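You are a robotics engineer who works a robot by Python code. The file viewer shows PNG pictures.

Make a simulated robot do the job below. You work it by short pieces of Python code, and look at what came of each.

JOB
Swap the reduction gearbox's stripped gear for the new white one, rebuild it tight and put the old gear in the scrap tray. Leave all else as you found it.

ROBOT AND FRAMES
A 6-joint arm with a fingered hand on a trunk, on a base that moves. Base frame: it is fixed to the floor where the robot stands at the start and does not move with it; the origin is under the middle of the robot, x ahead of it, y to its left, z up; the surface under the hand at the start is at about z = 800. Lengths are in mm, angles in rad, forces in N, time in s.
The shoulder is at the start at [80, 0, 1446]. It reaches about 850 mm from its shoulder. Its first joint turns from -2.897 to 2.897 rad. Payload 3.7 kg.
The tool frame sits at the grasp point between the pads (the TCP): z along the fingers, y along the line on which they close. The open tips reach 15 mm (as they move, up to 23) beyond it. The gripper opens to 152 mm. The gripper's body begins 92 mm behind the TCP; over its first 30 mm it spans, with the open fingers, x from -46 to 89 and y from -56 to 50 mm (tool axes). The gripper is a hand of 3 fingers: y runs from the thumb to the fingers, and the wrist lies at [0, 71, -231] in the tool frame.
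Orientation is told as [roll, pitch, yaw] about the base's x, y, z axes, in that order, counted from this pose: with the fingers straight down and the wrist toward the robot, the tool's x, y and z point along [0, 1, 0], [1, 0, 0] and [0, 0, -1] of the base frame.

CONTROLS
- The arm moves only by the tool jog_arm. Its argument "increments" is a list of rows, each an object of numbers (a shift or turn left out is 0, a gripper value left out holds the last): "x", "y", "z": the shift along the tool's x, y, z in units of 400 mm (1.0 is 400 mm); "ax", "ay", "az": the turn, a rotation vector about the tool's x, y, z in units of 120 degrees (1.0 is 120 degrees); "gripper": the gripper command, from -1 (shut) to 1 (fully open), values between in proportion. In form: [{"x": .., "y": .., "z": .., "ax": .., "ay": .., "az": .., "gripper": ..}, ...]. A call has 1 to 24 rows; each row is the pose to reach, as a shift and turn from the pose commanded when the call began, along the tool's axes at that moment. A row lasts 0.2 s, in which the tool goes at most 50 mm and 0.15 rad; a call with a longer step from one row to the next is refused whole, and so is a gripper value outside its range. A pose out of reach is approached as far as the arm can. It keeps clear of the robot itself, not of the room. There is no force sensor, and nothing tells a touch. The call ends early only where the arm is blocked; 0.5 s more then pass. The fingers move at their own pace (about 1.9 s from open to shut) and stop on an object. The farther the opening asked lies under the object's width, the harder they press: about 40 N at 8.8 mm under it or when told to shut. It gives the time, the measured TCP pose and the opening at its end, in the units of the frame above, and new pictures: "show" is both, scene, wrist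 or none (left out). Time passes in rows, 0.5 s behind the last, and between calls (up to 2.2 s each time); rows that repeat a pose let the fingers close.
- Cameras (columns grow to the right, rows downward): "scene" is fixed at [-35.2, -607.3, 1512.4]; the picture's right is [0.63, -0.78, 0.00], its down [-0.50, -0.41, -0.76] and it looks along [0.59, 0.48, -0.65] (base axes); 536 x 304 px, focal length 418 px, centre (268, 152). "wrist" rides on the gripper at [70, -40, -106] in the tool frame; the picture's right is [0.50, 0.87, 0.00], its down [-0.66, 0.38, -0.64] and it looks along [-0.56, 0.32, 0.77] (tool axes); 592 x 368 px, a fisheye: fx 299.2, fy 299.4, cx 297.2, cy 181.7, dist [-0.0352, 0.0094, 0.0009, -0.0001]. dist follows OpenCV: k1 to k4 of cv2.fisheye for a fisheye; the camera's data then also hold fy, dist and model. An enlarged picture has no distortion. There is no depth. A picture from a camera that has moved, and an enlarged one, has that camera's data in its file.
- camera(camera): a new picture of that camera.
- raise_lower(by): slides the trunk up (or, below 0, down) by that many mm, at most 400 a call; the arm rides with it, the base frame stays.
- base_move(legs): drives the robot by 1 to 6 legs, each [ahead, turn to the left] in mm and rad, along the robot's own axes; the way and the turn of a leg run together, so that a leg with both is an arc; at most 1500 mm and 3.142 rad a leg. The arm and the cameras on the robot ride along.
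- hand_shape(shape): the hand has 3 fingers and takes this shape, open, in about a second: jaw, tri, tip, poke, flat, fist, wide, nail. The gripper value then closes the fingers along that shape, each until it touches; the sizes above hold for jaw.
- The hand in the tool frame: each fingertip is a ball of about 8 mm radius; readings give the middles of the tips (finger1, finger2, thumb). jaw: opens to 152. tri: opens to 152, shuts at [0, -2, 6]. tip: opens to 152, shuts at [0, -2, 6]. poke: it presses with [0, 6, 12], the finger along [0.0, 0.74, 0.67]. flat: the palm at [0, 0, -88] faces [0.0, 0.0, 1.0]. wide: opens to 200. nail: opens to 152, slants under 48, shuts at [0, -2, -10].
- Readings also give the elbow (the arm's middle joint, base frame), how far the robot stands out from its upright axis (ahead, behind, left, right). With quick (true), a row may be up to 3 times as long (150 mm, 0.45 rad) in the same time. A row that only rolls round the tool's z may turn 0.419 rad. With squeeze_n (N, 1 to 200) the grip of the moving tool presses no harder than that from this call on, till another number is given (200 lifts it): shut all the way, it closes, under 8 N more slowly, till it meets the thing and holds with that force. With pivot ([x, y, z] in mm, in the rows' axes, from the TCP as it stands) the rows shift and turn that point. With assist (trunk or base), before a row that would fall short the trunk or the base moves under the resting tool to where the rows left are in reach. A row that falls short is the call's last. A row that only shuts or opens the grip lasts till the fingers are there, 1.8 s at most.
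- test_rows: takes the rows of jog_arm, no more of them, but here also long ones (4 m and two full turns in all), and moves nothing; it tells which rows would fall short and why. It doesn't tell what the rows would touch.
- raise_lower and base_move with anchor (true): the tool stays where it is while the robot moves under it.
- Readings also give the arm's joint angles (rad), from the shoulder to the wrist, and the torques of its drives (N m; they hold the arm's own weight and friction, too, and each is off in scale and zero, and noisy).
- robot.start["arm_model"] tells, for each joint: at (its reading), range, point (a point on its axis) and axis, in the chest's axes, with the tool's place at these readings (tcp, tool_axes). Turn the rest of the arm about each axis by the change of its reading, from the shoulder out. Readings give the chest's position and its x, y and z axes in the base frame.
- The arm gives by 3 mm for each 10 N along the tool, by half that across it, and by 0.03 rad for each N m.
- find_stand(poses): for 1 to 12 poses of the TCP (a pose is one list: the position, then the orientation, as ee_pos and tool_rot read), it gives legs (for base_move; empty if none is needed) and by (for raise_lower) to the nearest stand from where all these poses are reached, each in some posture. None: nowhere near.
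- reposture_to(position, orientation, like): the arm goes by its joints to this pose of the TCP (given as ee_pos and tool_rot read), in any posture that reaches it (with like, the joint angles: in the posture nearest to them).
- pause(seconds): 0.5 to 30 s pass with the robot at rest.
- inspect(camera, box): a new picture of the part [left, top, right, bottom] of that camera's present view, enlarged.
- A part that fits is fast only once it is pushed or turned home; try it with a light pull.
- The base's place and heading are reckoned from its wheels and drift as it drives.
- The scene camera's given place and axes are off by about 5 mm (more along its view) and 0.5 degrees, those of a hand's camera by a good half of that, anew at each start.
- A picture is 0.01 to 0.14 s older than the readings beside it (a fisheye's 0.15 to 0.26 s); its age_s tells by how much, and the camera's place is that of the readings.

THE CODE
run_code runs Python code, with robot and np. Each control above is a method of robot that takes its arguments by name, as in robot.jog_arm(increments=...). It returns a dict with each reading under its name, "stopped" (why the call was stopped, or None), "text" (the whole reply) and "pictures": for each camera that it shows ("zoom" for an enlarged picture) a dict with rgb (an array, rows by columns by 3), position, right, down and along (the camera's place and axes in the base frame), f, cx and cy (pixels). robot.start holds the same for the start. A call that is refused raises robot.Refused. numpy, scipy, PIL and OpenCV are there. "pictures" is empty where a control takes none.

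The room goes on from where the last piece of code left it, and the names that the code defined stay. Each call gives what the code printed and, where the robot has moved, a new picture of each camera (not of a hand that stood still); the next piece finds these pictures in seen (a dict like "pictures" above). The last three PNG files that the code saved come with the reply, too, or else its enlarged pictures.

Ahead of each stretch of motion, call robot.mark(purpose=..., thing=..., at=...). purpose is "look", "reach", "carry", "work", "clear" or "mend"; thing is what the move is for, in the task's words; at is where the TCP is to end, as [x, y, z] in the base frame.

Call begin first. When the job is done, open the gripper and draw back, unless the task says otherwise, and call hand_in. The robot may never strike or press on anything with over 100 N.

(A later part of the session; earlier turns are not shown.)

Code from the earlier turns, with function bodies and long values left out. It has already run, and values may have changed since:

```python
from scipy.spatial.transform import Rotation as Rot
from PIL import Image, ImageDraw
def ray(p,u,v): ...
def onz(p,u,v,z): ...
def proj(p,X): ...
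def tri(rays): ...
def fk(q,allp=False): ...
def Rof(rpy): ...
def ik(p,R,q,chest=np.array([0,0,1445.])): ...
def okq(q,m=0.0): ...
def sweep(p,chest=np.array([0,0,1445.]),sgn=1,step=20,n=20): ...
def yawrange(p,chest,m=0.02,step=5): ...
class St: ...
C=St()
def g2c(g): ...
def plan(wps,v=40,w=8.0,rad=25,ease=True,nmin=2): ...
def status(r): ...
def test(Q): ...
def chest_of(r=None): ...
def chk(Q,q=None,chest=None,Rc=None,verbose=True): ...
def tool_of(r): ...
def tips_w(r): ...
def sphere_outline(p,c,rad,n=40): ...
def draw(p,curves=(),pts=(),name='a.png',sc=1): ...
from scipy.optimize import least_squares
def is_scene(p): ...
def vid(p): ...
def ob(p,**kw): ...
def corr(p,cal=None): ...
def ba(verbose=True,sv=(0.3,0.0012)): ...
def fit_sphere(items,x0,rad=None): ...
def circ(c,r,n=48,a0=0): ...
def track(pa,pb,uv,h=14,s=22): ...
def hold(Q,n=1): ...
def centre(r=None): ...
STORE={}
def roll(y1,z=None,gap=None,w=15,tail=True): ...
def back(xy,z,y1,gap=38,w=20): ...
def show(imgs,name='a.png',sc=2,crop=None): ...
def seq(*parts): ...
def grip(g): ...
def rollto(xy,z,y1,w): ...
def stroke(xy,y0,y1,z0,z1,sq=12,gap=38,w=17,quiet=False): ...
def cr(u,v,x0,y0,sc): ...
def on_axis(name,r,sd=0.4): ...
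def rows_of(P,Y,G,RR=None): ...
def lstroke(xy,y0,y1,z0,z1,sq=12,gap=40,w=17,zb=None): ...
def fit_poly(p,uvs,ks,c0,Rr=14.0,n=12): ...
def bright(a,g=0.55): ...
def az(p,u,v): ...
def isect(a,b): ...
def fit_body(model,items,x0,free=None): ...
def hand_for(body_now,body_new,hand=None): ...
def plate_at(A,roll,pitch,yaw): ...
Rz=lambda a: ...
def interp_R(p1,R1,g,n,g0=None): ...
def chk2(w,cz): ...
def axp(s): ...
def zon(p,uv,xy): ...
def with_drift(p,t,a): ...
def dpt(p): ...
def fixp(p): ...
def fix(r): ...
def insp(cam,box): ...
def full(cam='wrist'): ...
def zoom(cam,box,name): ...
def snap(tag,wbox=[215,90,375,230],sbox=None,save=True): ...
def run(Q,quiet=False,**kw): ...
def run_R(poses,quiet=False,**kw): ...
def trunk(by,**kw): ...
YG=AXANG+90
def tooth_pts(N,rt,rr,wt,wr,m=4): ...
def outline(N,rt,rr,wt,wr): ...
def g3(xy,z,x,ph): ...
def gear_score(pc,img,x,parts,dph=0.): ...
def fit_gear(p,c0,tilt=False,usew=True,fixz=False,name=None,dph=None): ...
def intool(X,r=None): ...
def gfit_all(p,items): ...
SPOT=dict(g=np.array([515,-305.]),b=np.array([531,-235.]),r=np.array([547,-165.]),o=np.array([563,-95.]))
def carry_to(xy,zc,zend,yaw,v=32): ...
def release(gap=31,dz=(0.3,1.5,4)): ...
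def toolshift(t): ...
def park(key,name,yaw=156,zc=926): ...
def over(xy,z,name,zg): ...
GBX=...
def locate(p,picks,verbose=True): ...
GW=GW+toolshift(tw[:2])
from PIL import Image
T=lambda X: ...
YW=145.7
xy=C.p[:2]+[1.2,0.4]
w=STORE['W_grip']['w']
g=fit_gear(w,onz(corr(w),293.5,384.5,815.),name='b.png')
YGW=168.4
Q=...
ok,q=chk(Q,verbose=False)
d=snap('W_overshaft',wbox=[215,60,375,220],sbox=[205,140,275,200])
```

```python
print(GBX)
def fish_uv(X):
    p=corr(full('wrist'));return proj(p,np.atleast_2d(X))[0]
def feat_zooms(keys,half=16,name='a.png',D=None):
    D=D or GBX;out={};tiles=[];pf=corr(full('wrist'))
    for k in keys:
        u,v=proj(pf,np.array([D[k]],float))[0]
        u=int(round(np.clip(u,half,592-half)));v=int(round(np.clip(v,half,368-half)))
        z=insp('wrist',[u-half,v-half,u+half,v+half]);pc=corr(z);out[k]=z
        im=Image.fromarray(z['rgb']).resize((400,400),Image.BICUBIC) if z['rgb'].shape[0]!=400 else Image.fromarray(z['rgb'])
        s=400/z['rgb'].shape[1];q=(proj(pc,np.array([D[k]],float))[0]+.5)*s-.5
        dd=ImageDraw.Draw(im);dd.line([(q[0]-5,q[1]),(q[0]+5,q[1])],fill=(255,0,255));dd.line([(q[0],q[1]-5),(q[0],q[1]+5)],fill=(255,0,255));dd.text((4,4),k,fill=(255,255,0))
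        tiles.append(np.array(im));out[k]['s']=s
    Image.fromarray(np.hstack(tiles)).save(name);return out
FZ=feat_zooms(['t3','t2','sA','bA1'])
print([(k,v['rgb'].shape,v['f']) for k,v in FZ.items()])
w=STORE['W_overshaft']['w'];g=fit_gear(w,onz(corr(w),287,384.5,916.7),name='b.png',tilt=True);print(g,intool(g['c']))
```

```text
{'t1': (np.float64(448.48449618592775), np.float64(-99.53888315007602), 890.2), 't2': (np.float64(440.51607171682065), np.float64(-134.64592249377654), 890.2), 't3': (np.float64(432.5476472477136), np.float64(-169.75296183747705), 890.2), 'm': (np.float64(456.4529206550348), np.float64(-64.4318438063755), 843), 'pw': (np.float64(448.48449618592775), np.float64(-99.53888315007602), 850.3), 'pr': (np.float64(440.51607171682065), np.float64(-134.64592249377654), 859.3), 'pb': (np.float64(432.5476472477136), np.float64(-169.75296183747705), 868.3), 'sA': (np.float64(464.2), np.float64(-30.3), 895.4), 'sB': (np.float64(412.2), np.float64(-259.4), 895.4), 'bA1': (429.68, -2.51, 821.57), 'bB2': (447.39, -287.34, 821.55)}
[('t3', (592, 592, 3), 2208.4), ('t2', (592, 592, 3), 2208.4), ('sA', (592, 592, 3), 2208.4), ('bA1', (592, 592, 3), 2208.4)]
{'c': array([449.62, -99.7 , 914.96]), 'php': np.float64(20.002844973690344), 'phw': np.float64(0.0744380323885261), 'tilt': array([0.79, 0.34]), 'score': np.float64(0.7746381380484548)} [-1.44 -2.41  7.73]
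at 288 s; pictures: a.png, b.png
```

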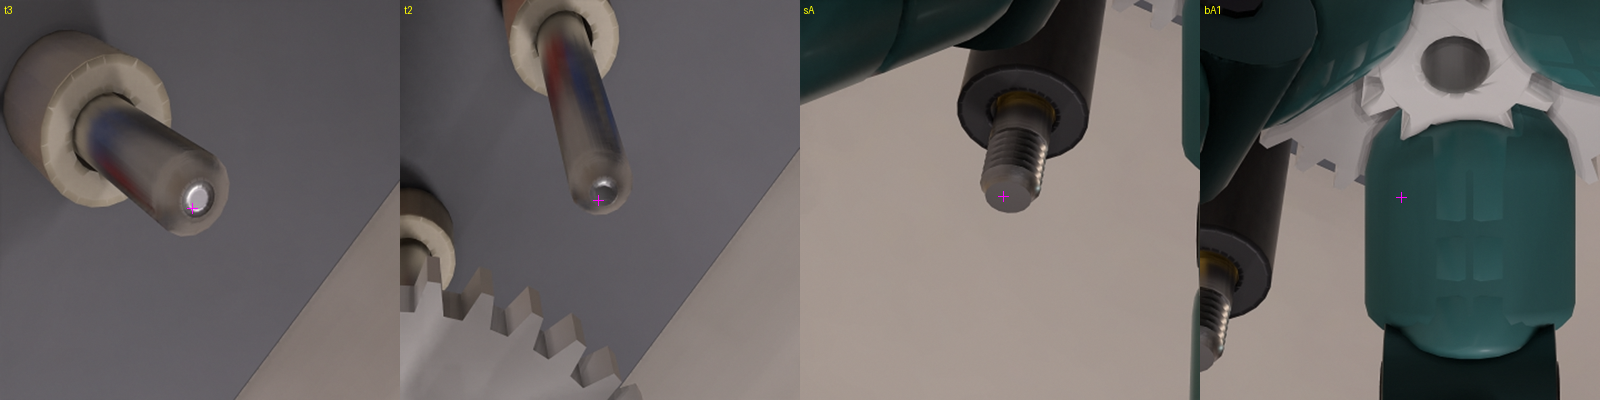

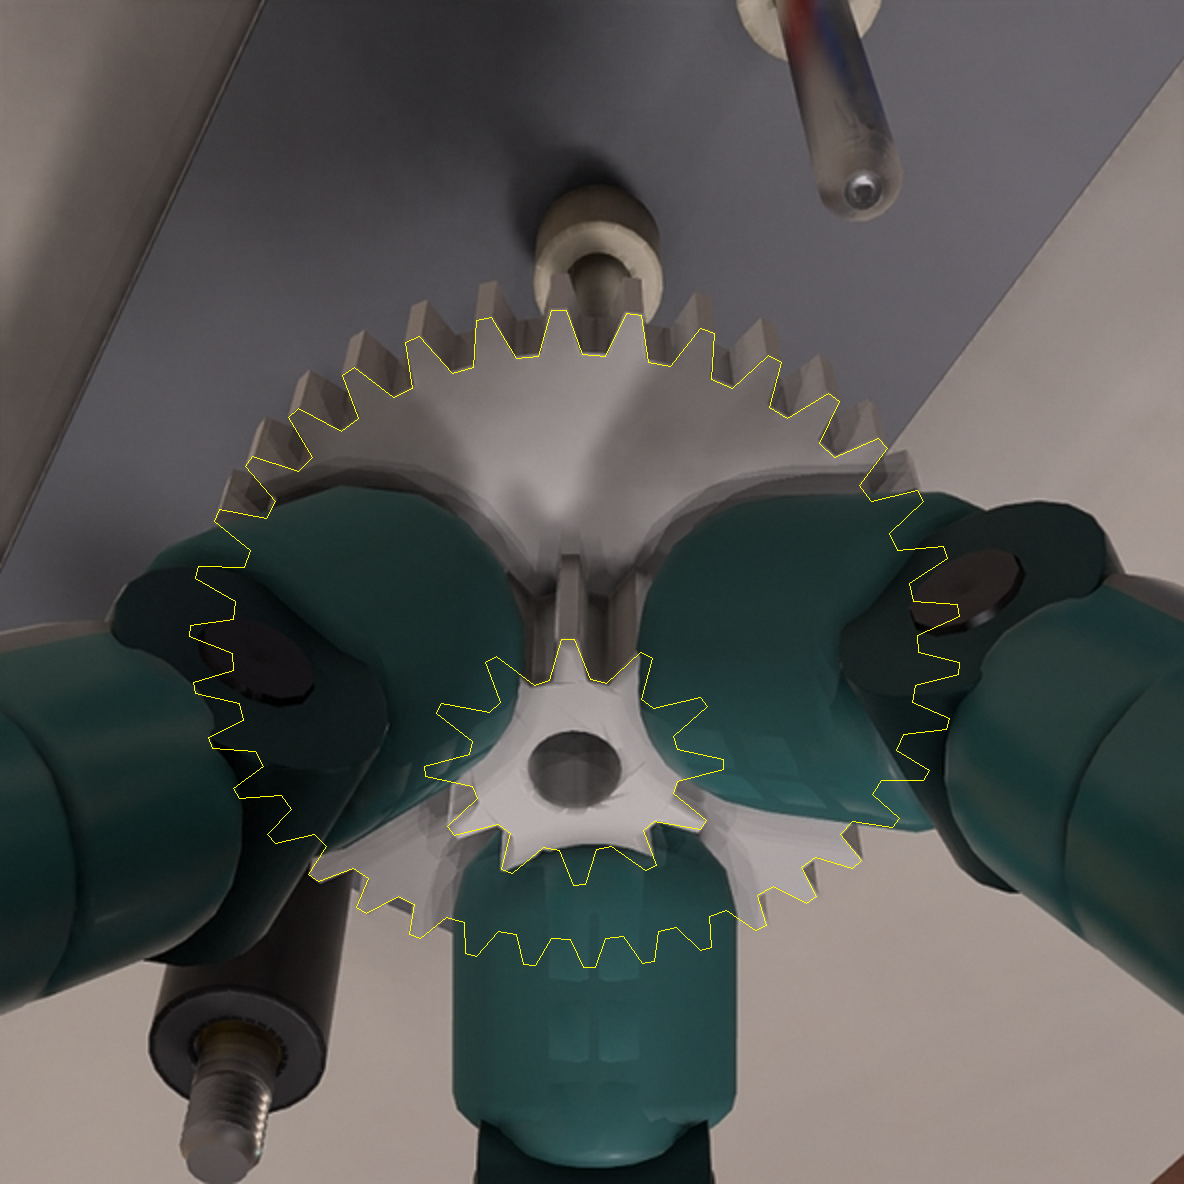

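```python
def locate2(FZ,picks,verbose=True,D=None):
    D=D or GBX;ks=list(picks);X=np.array([D[k] for k in ks],float);c=X.mean(0)
    U=[(np.array(picks[k],float)+.5)/FZ[k]['s']-.5 for k in ks];PC=[corr(FZ[k]) for k in ks]
    def T(x,X): return Rot.from_rotvec(x[3:]).apply(X-c)+c+x[:3]
    def res(x):
        Y=T(x,X);return np.r_[np.concatenate([(proj(p,Y[i:i+1])[0]-U[i])/2.0 for i,p in enumerate(PC)]),x[3:]/[.003,.003,.005],x[:3]/3]
    s=least_squares(res,np.zeros(6),x_scale=[1,1,1,.003,.003,.003])
    if verbose: print('shift',s.x[:3],'rot',np.degrees(s.x[3:]),'res px',np.round(s.fun[:2*len(X)]*2,1))
    return lambda Y:T(s.x,np.array(Y,float))
w2=insp('wrist',[215,60,375,220])
print(w['position'],w2['position'],FZ['t2']['position'],w['along'],w2['along'])
p,R=tool_of(C.last);print(p+R@np.array([70,-40,-106]))
T=locate2(FZ,{'t3':(198,197),'t2':(204,190),'sA':(211,196)})
g=fit_gear(w2,onz(corr(w2),287,384.5,916.),name='b.png');print(g,intool(g['c']))
print('shaft tip',T([GBX['t1']])[0])
show([w,w2],'a.png',1.5)
```

```text
[ 474.33 -176.34 1028.1 ] [ 474.33 -176.34 1028.1 ] [ 474.33 -176.34 1028.1 ] [-0.2   0.61 -0.77] [-0.2   0.61 -0.77]
[ 472.5  -176.92 1028.82]
shift [-0.35 -0.86 -0.07] rot [ 0.16 -0.04  0.29] res px [ 0.1 -1.5  0.3  3.1 -0.5 -1.8]
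{'c': array([449.6 , -99.66, 915.01]), 'php': np.float64(19.976346812800184), 'phw': np.float64(0.0031282448853375538), 'tilt': array([0., 0.]), 'score': np.float64(0.7576173881800904)} [-1.48 -2.39  7.67]
shaft tip [ 448.08 -100.38  890.16]
at 288 s; pictures: b.png, a.png
```

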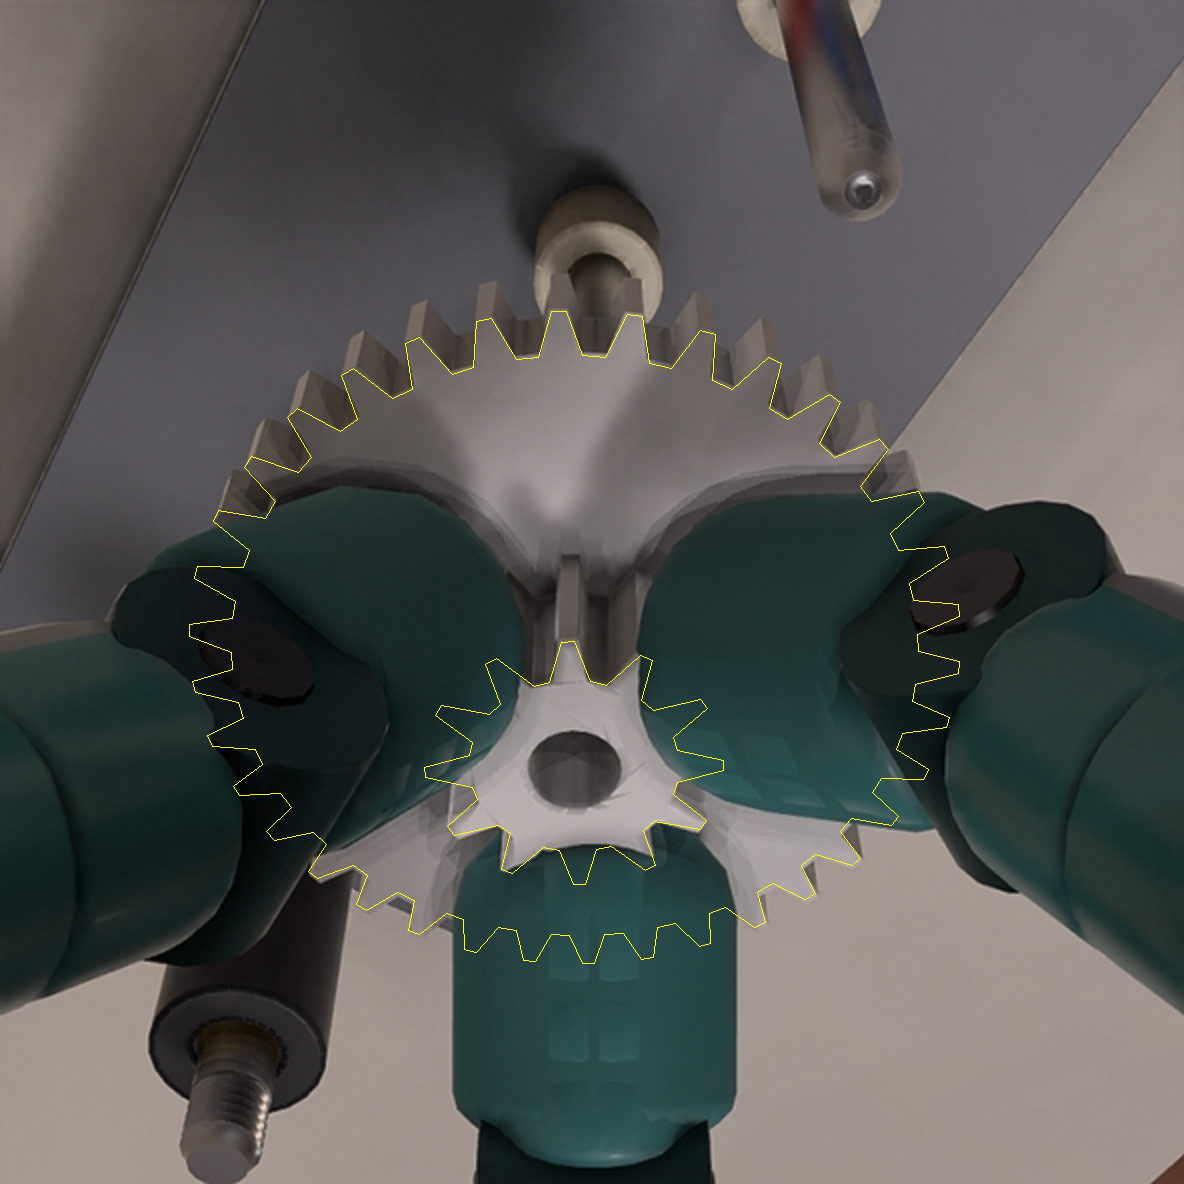

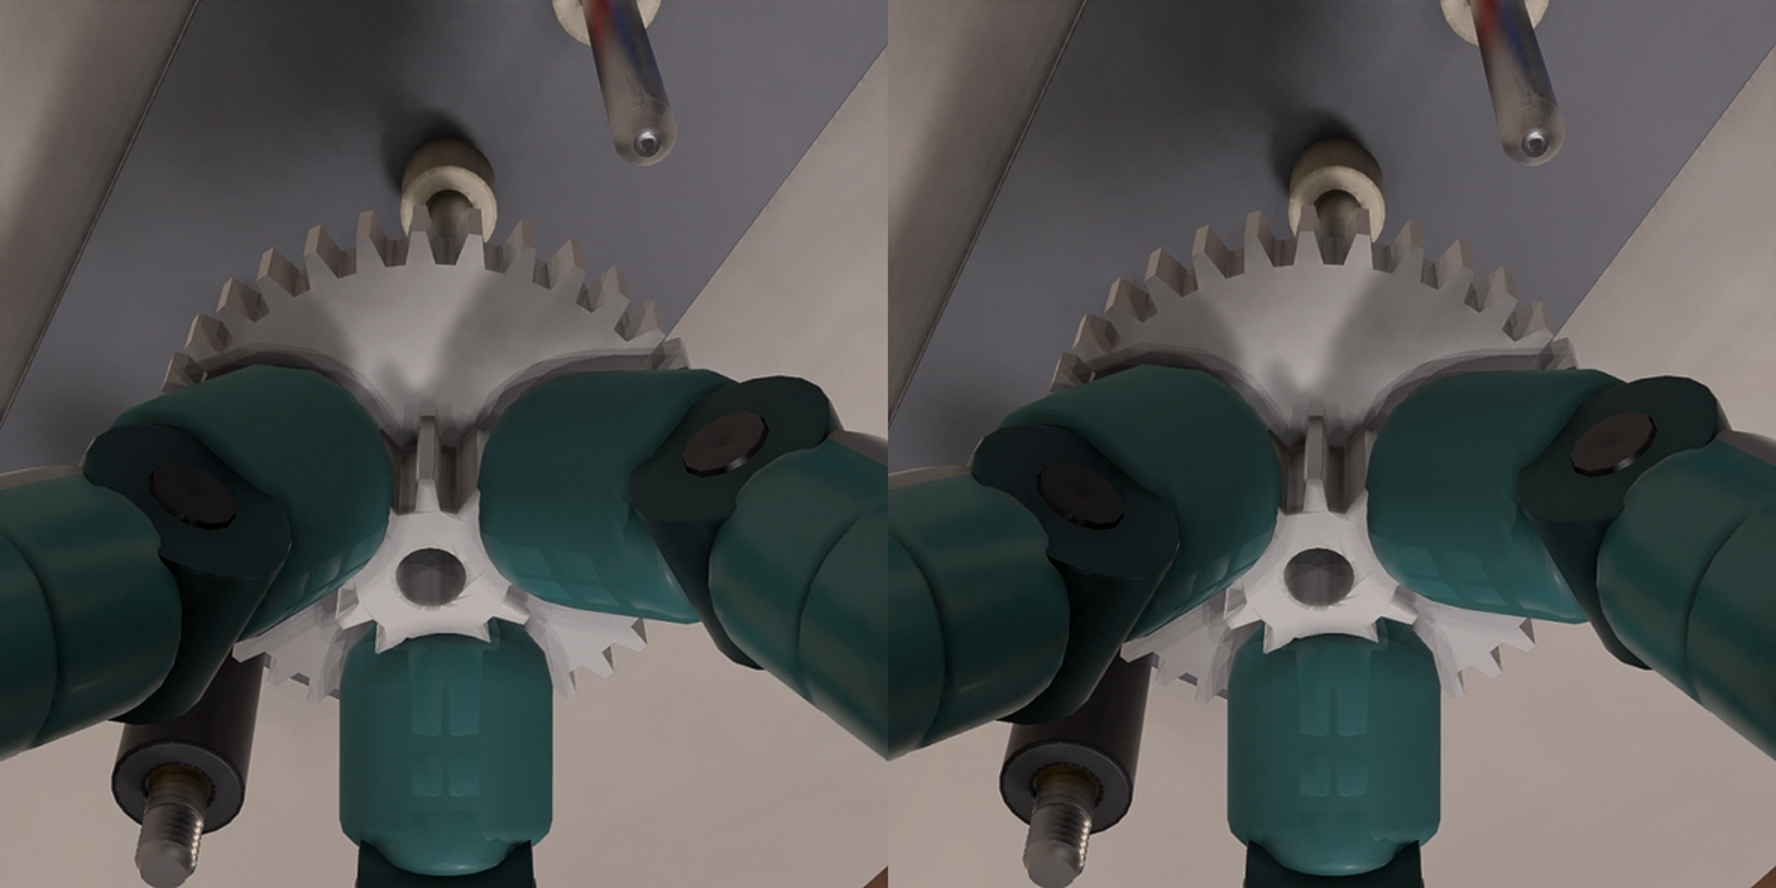

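```python
xy=C.p[:2]+[-1.55,-0.55];YGW=170.4
Q=np.array([[*xy,918,YGW,0],[*xy,915,YGW,0],[*xy,912,YGW,0],[*xy,908,YGW,0],[*xy,904,YGW,0],[*xy,904,YGW,0]])
robot.mark(purpose='carry',thing='new white gear onto its shaft',at=[*xy,857])
r=run(Q)
d=snap('W_ontip',wbox=[215,60,375,220],sbox=[205,140,275,200])
show([STORE['W_overshaft']['w'],d['w']],'a.png',1.5)
```

```text
t 289.5 pos [446.5, -100.0, 905.2] rot [  0.    -0.17 170.33] gap 11.7 stopped None | err [-0.04  0.59  1.2 ]
  tips [[10.8, 6.3, 6.0], [-11.8, 6.1, 5.4], [0.6, -15.5, 5.2]] q [-1.593, -0.063, 0.0, 2.155, -0.482, -1.569, -2.466] tq [-2.65, 6.25, -1.57, 5.86, -0.23, 0.47, 0.28] chest [124.0, -176.1, 1378.8]
at 290 s; pictures: scene, wrist, b.png, a.png
```

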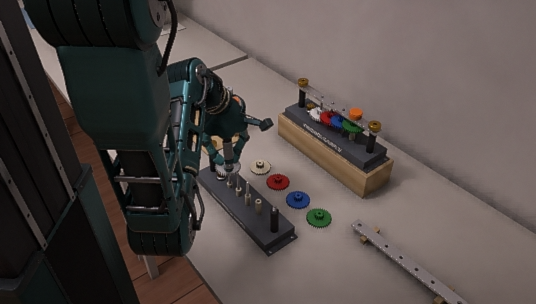

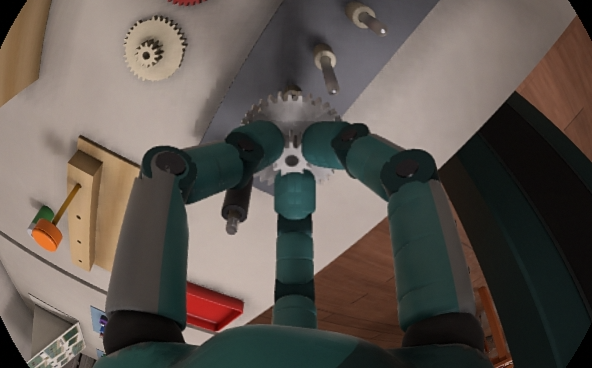

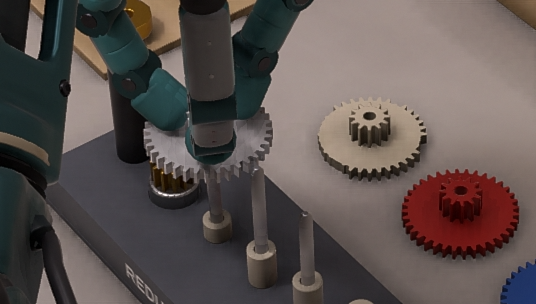

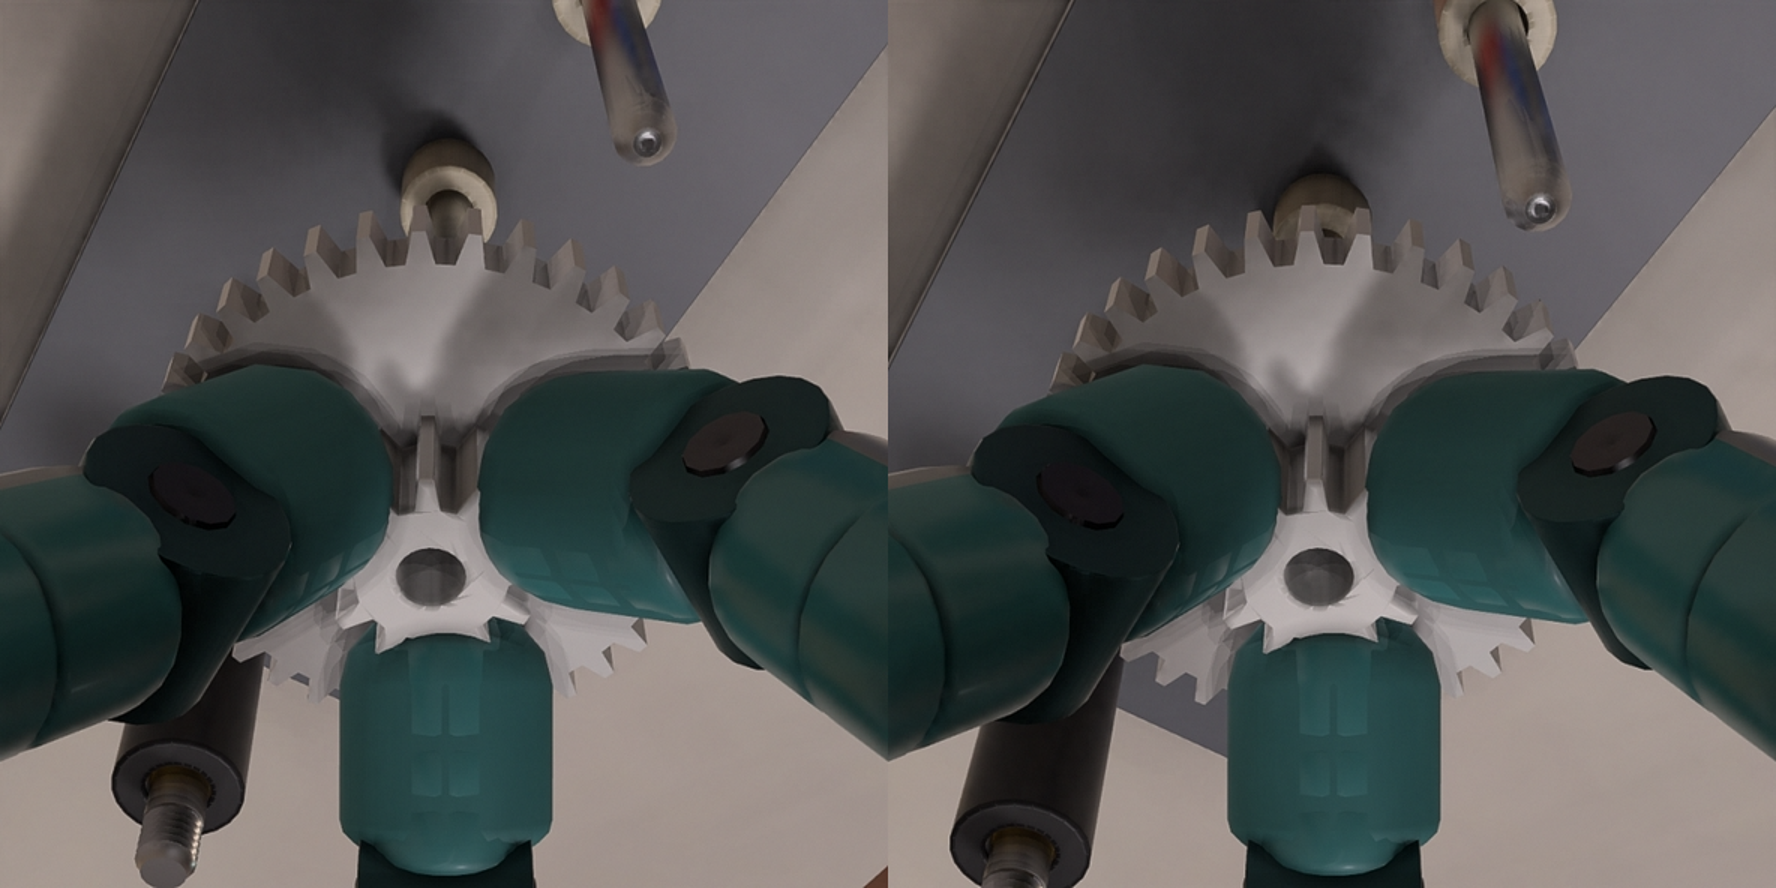

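```python
zs=[899,892,884,876,869,864,860.5,858,857,857]
Q=np.array([[*xy,z,YGW,0] for z in zs])
r=run(Q)
d=snap('W_seated',wbox=[215,60,375,220],sbox=[205,150,265,205])
show([STORE['O_grip']['w'],d['w']],'a.png',1.5)
```

```text
t 292.0 pos [446.4, -100.1, 858.6] rot [  0.    -0.17 170.33] gap 11.6 stopped None | err [-0.14  0.49  1.6 ]
  tips [[10.8, 6.3, 6.0], [-11.8, 6.1, 5.4], [0.6, -15.5, 5.2]] q [-1.595, -0.108, 0.0, 2.018, -0.489, -1.407, -2.381] tq [-2.34, 5.97, -1.58, 5.23, -0.18, 0.21, 0.34] chest [124.1, -176.1, 1378.8]
at 292 s; pictures: scene, wrist, b.png, a.png
```

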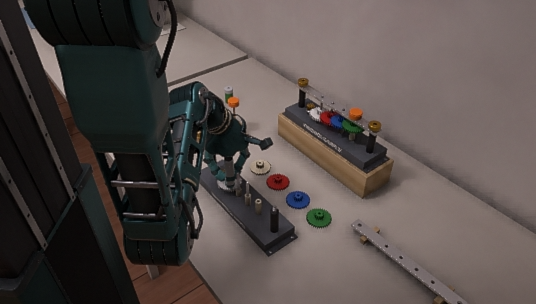

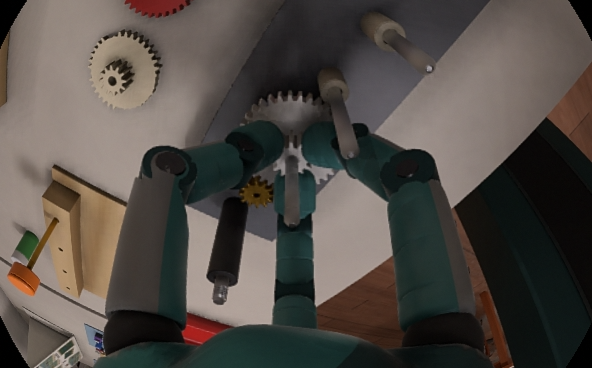

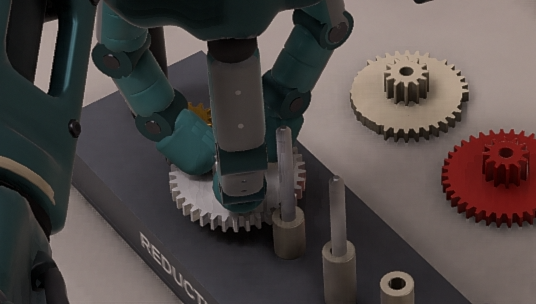

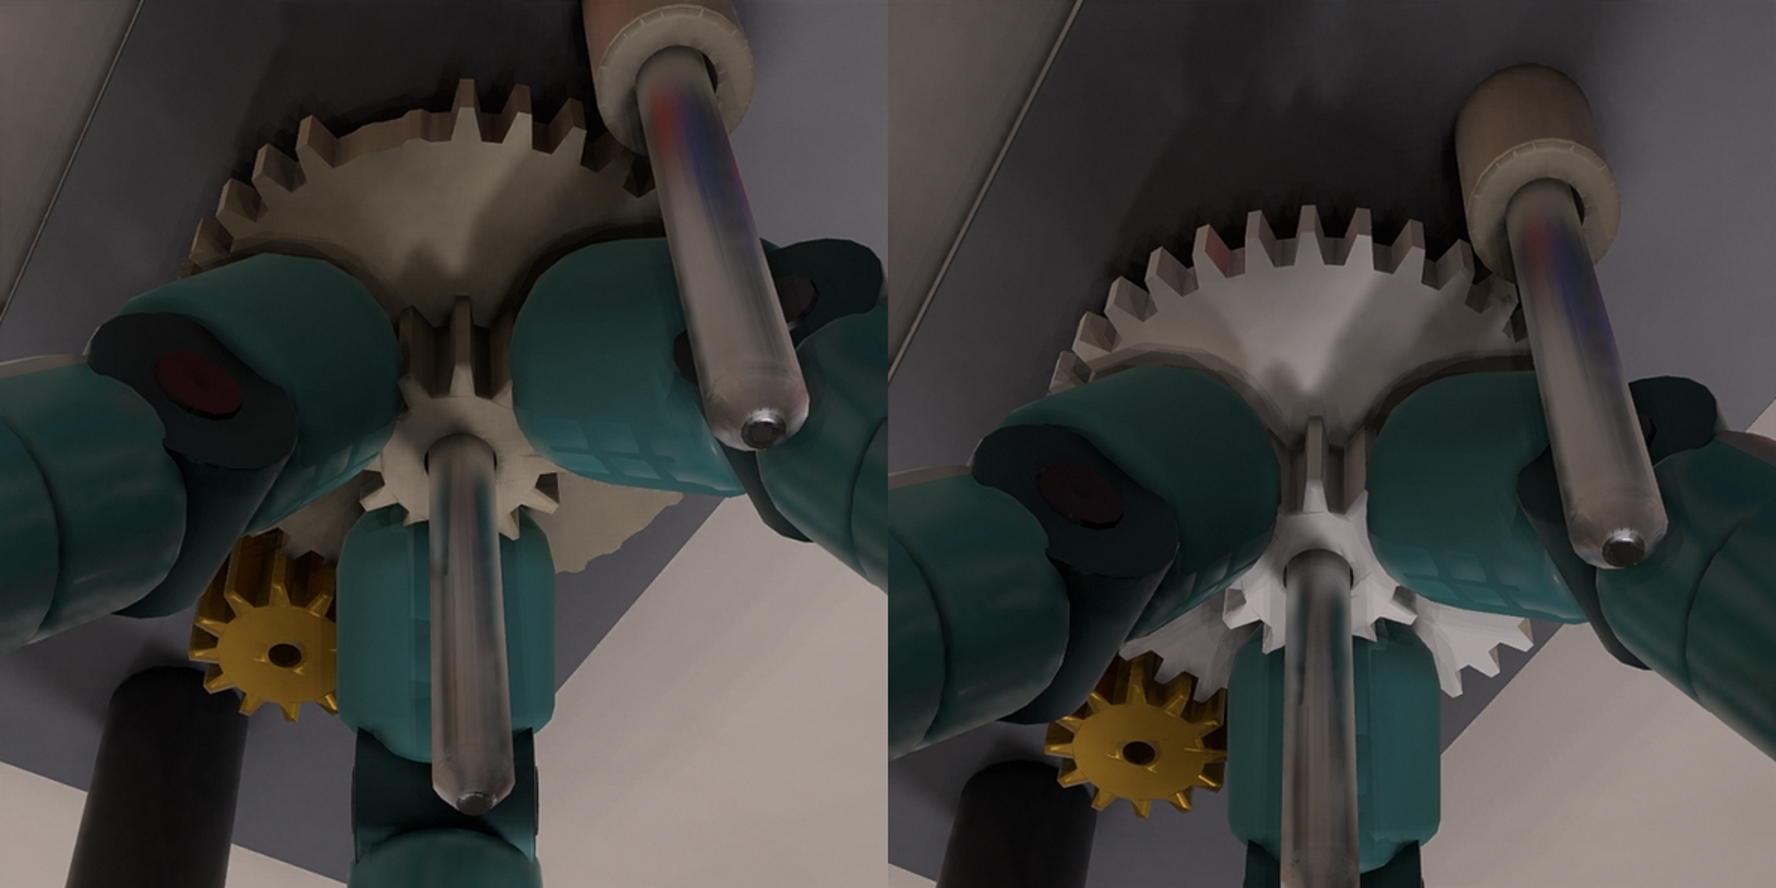

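```python
w=STORE['W_seated']['w'];g=fit_gear(w,onz(corr(w),287,384.5,851.),name='c.png');print(g,w['position'])
robot.mark(purpose='clear',thing='new white gear',at=[*xy,915])
Q=np.array([[*xy,855.5,YGW,0],[*xy,855.5,YGW,0],[*xy,855.8,YGW,24],[*xy,857,YGW,30],[*xy,862,YGW-1,31]])
run(Q,quiet=True)
d=snap('W_released',wbox=[215,60,375,220],save=False)
def to_spot(key,yaw,zc=918,z=834):
    s=np.array(SPOT[key],float)
    return hold(plan([(C.p[0],C.p[1],zc,167.2,31),(*(s*0.85+0.15*C.p[:2]),zc-4,yaw,31),(*s,865,yaw,31),(*s,z,yaw,31)],v=38,w=8,rad=18),2)
Q=to_spot('r',163.2);print(Q.round(1));assert chk(Q,verbose=False)[0]
robot.mark(purpose='reach',thing='red gear',at=[*SPOT['r'],822])
r=run(Q)
d=snap('R2_over',wbox=[215,70,375,230],sbox=[200,150,260,205])
show([STORE['W_released']['w'],d['w']],'a.png',1.5)
```

```text
{'c': array([447.81, -99.56, 852.27]), 'php': np.float64(21.785830232184228), 'phw': np.float64(1.8617118128312908), 'tilt': array([0., 0.]), 'score': np.float64(0.9870607314490879)} [ 474.62 -175.24  964.2 ]
[[ 446.5 -100.6  881.6  168.6   31. ]
 [ 450.3 -103.   913.3  167.2   31. ]
 [ 477.1 -120.2  916.6  165.8   31. ]
 [ 504.6 -137.8  915.3  164.5   31. ]
 [ 530.9 -154.7  908.5  163.3   31. ]
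 [ 542.6 -162.2  879.2  163.2   31. ]
 [ 547.  -165.   847.1  163.2   31. ]
 [ 547.  -165.   834.   163.2   31. ]
 [ 547.  -165.   834.   163.2   31. ]
 [ 547.  -165.   834.   163.2   31. ]]
t 296.5 pos [546.6, -164.5, 836.1] rot [ -0.06   0.   163.05] gap 30.5 stopped None | err [-0.4  0.5  2.1]
  tips [[19.7, 12.0, 6.1], [-20.8, 11.9, 5.5], [0.4, -22.7, 5.8]] q [-1.26, 0.077, 0.0, 1.726, -0.393, -1.222, -2.52] tq [-2.2, 8.47, -1.55, 5.73, -0.22, 0.39, 0.3] chest [124.0, -176.1, 1378.8]
at 297 s; pictures: scene, wrist, c.png, b.png, a.png
```

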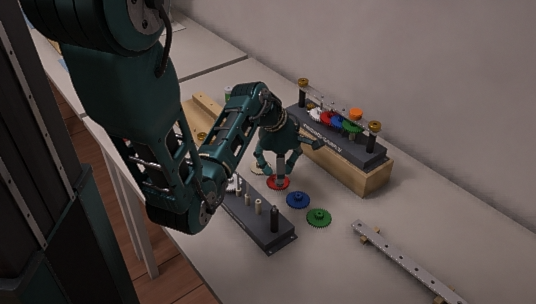

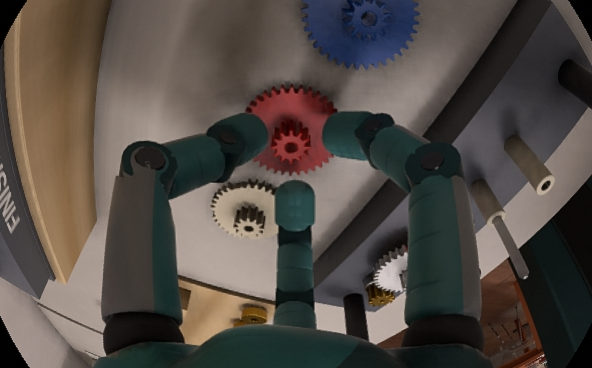

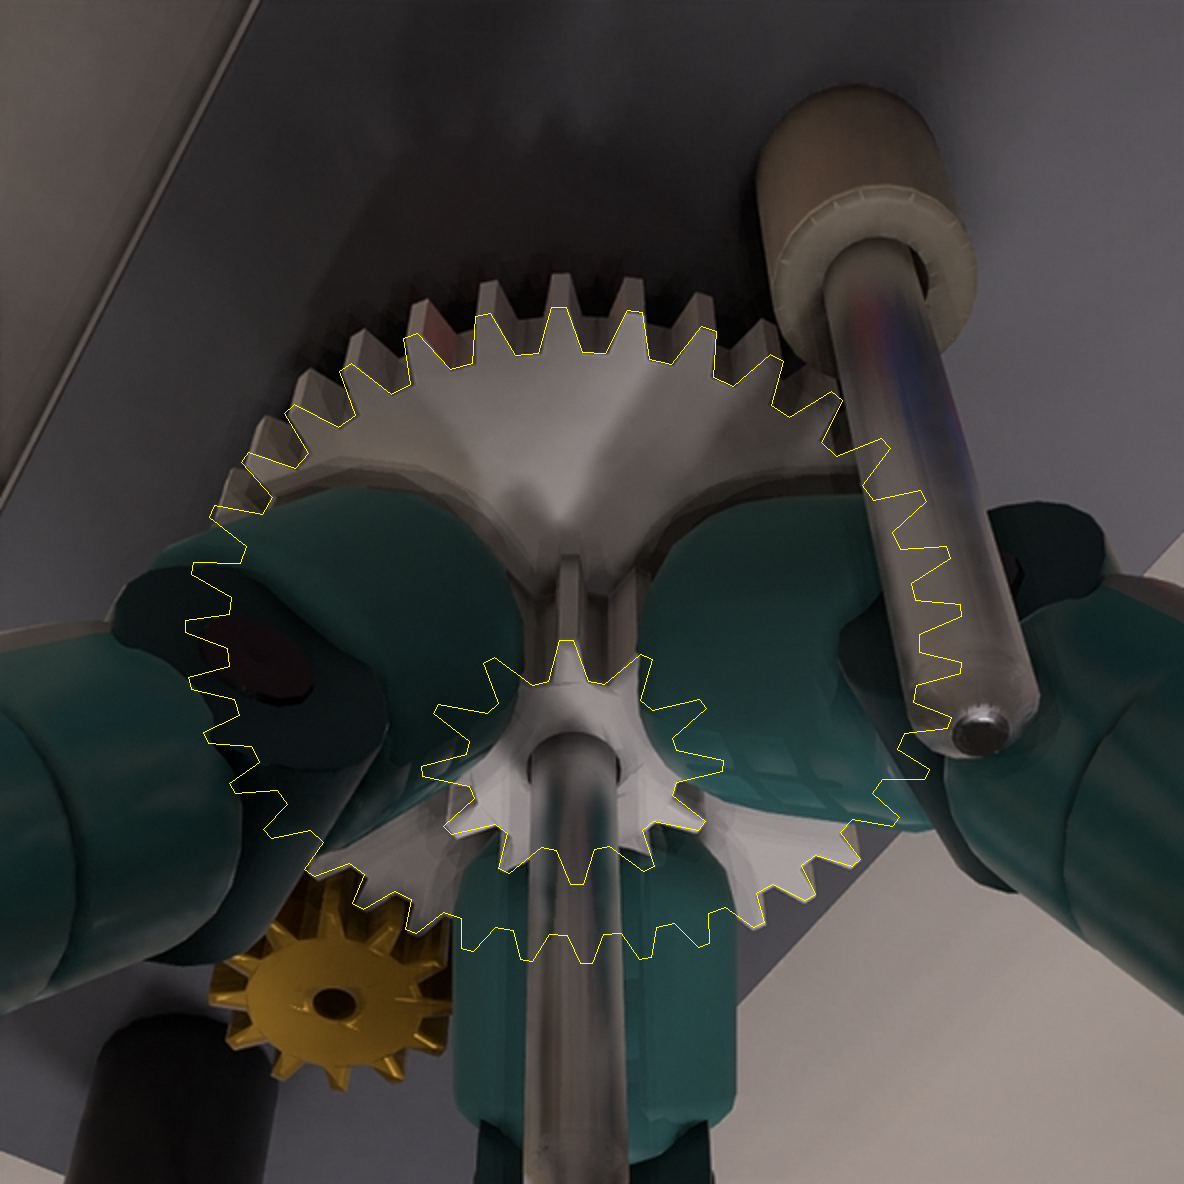

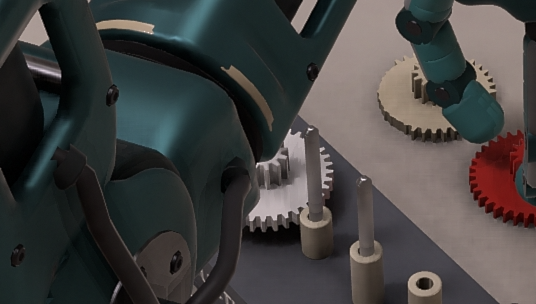

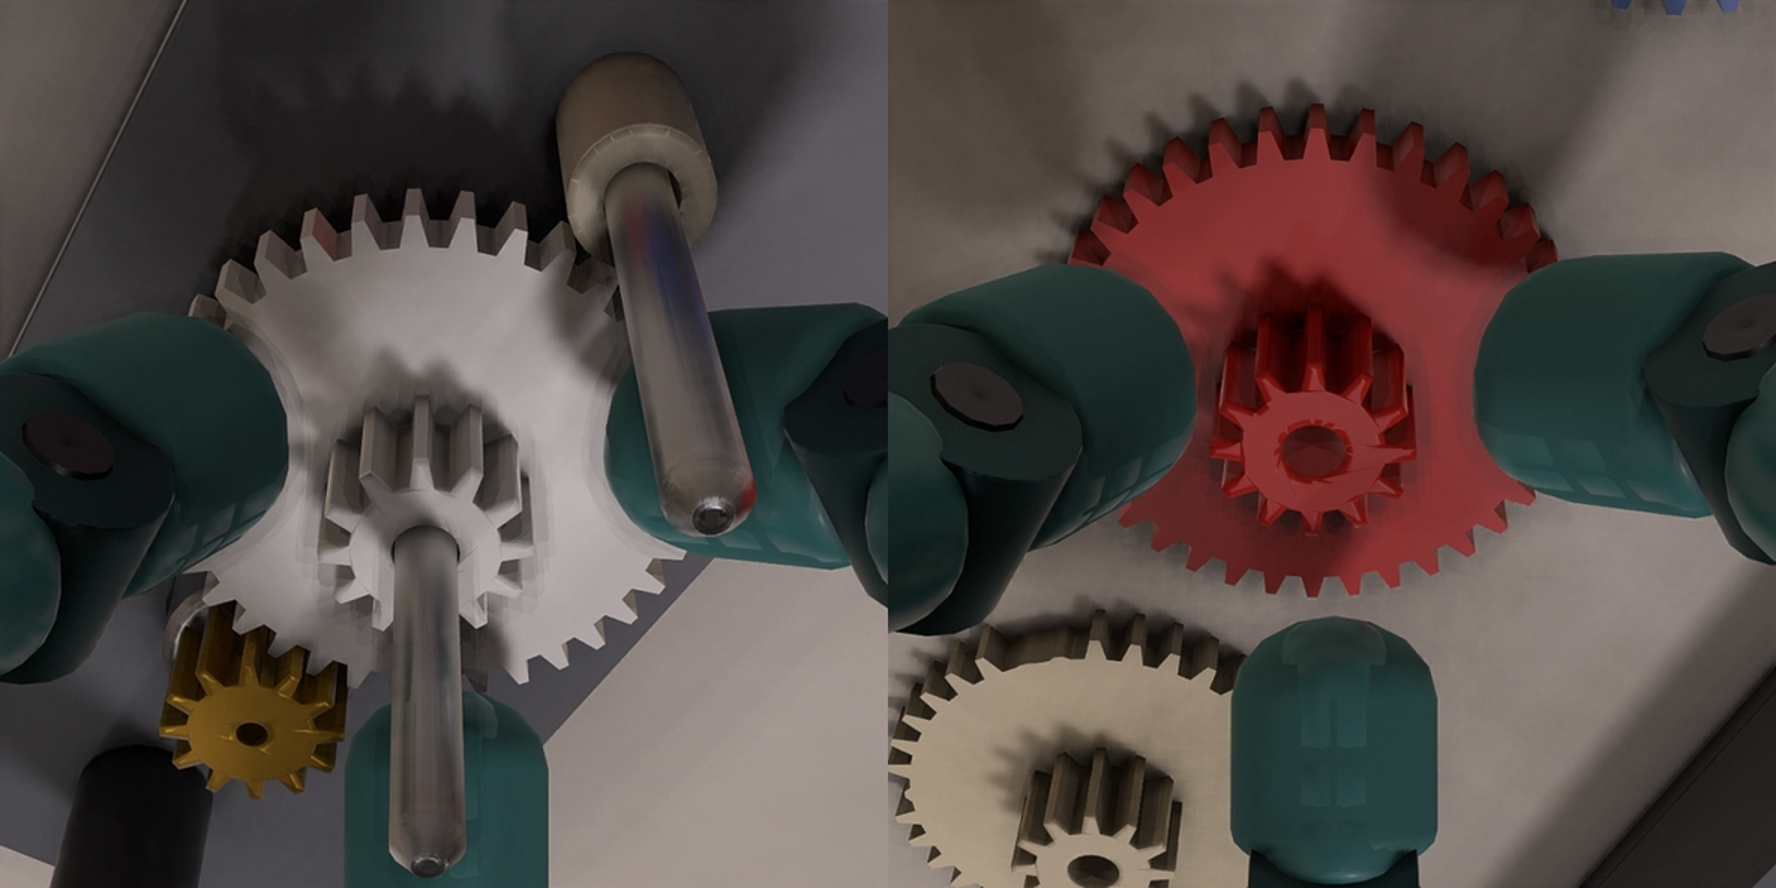

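```python
def hand_of(p):
    """tool pose that belongs to this wrist picture (from the camera's own data)"""
    R=Rof([0,0,np.radians(C.yaw)]) if False else tool_of(C.last)[1]
    return np.array(p['position'])-R@np.array([70,-40,-106.]),R
def incam(p,X):
    t,R=hand_of(p);return R.T@(np.array(X)-t)
w=STORE['W_released']['w'];gW=fit_gear(w,onz(corr(w),426/1.5,553/1.5,850.3),name='b.png',tilt=True);print(gW)
w=STORE['R2_over']['w'];g=fit_gear(w,onz(corr(w),(1314-888)/1.5,451/1.5,815.),name='a.png');print(g,incam(w,g['c']),intool(g['c']))
w_=STORE['W_over2']['w'];print(np.array(w_['position'])-tool_of(STORE['W_over2']['r'])[1]@np.array([70,-40,-106.]))
```

```text
{'c': array([448.26, -99.8 , 852.82]), 'php': np.float64(21.58509664864182), 'phw': np.float64(1.4089272385366804), 'tilt': array([-0.57, -0.37]), 'score': np.float64(1.271302270243381)}
{'c': array([ 548.42, -162.51,  815.48]), 'php': np.float64(12.057572983361043), 'phw': np.float64(2.2434898339949774), 'tilt': array([0., 0.]), 'score': np.float64(1.277304341248881)} [-2.44 -0.02 21.09] [-2.41 -1.16 20.62]
[ 773.72 -413.29  835.15]
at 297 s; pictures: b.png, a.png
```

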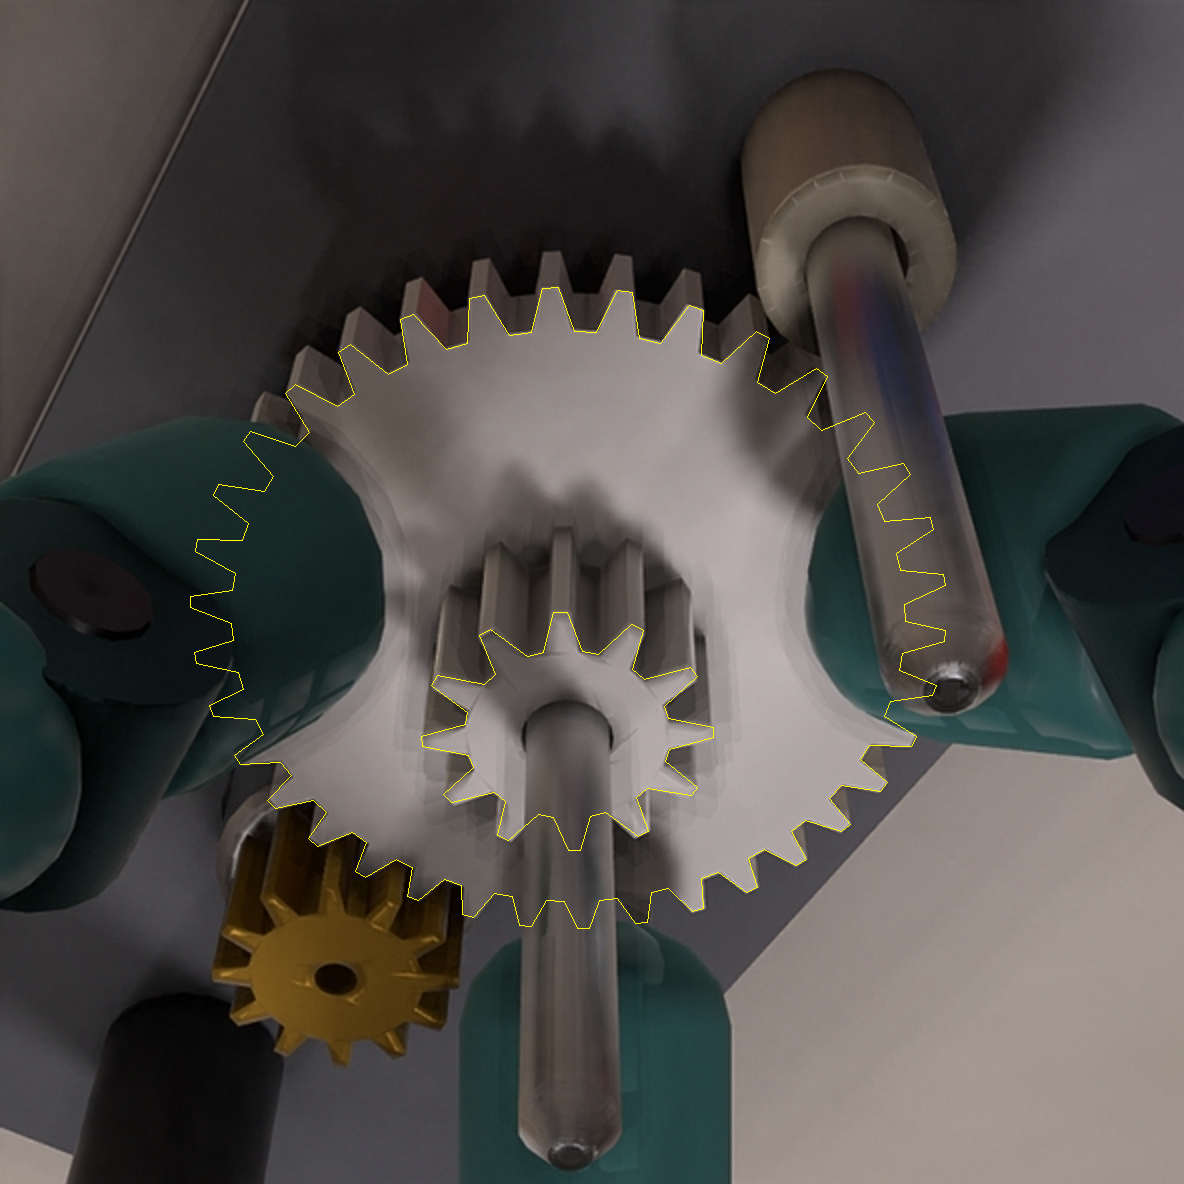

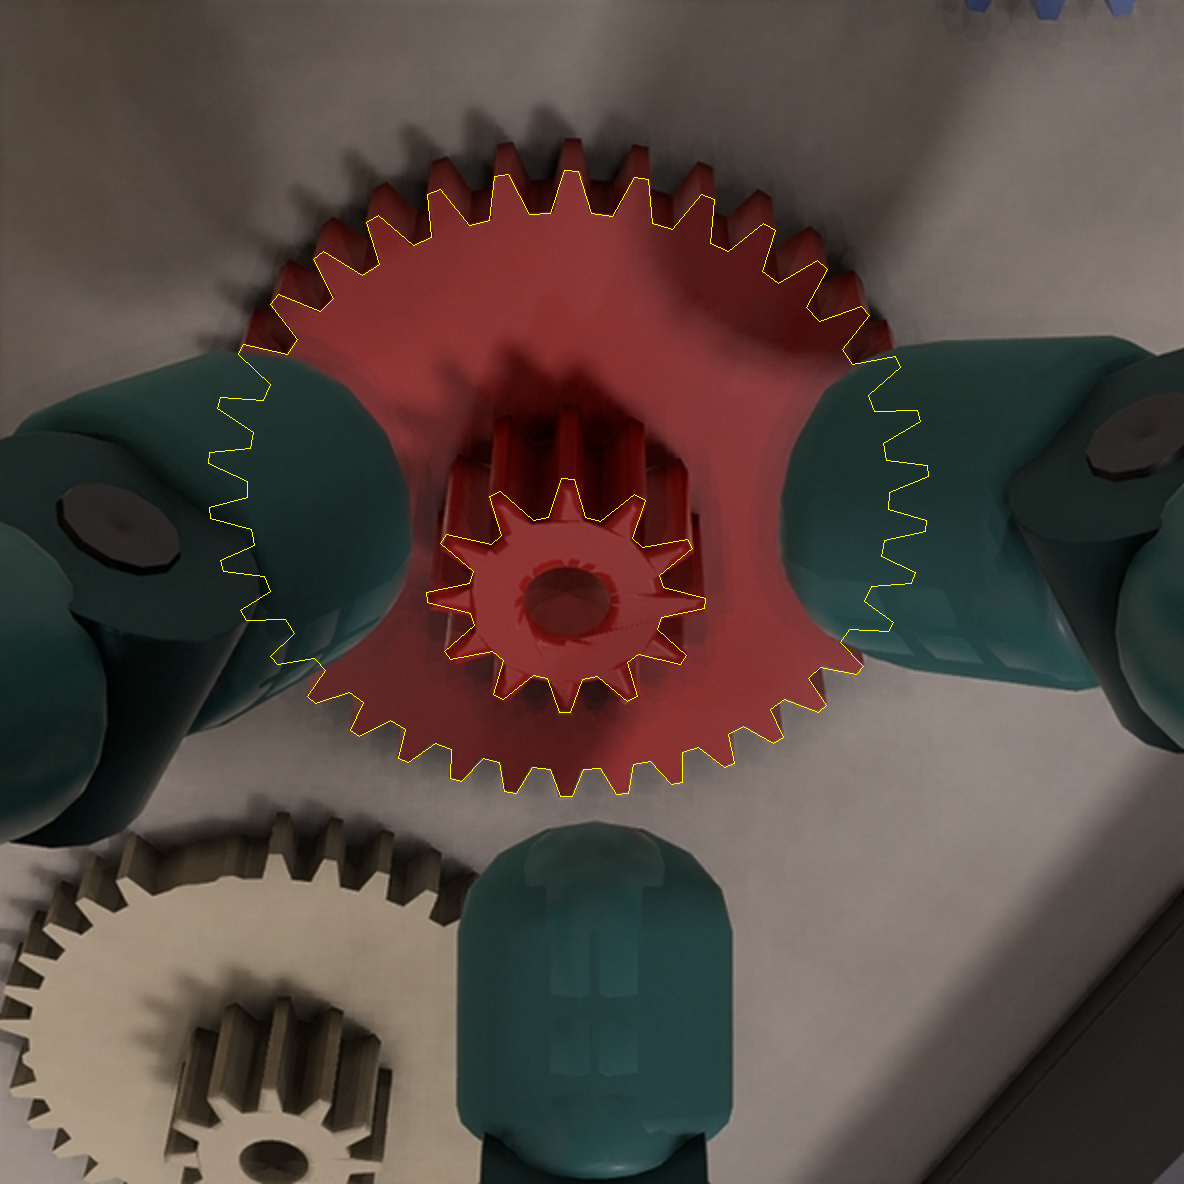

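```python
w=STORE['W_released']['w']
T=locate(w,{'t1':(570/2,1155/2),'t2':(953/2,689/2),'m':(336/2,978/2)});print('white top seen',gW['c'],'model',T([GBX['pw']]))
YR=158.8
xy=C.p[:2]+[0.6,2.4]
Q=np.array([[*xy,828,YR+1,31],[*xy,822.5,YR,31],[*xy,820.3,YR,31],[*xy,820.3,YR,31]]+[[*xy,820.3,YR,0]]*5)
robot.mark(purpose='reach',thing='red gear',at=[*xy,820.3])
r=run(Q,squeeze_n=8)
d=snap('R2_grip',wbox=[215,60,375,220])
```

```text
shift [-0.03 -0.55  2.64] rot [-0.19 -0.94  0.99] res [-4.8 -2.7  2.5  1.   2.6  2.3]
white top seen [448.26 -99.8  852.82] model [[ 448.86 -100.16  852.95]]
t 299.4 pos [548.8, -163.3, 820.8] rot [ -0.06  -0.17 158.81] gap 13.0 stopped None | err [ 1.2 -0.7  0.5]
  tips [[12.0, 6.6, 5.4], [-11.4, 6.4, 6.3], [-0.3, -16.9, 5.5]] q [-1.281, 0.086, 0.0, 1.66, -0.454, -1.21, -2.403] tq [-2.37, 8.56, -1.5, 5.64, -0.18, 0.33, 0.21] chest [123.9, -176.1, 1378.8]
at 299 s; pictures: scene, wrist, a.png
```

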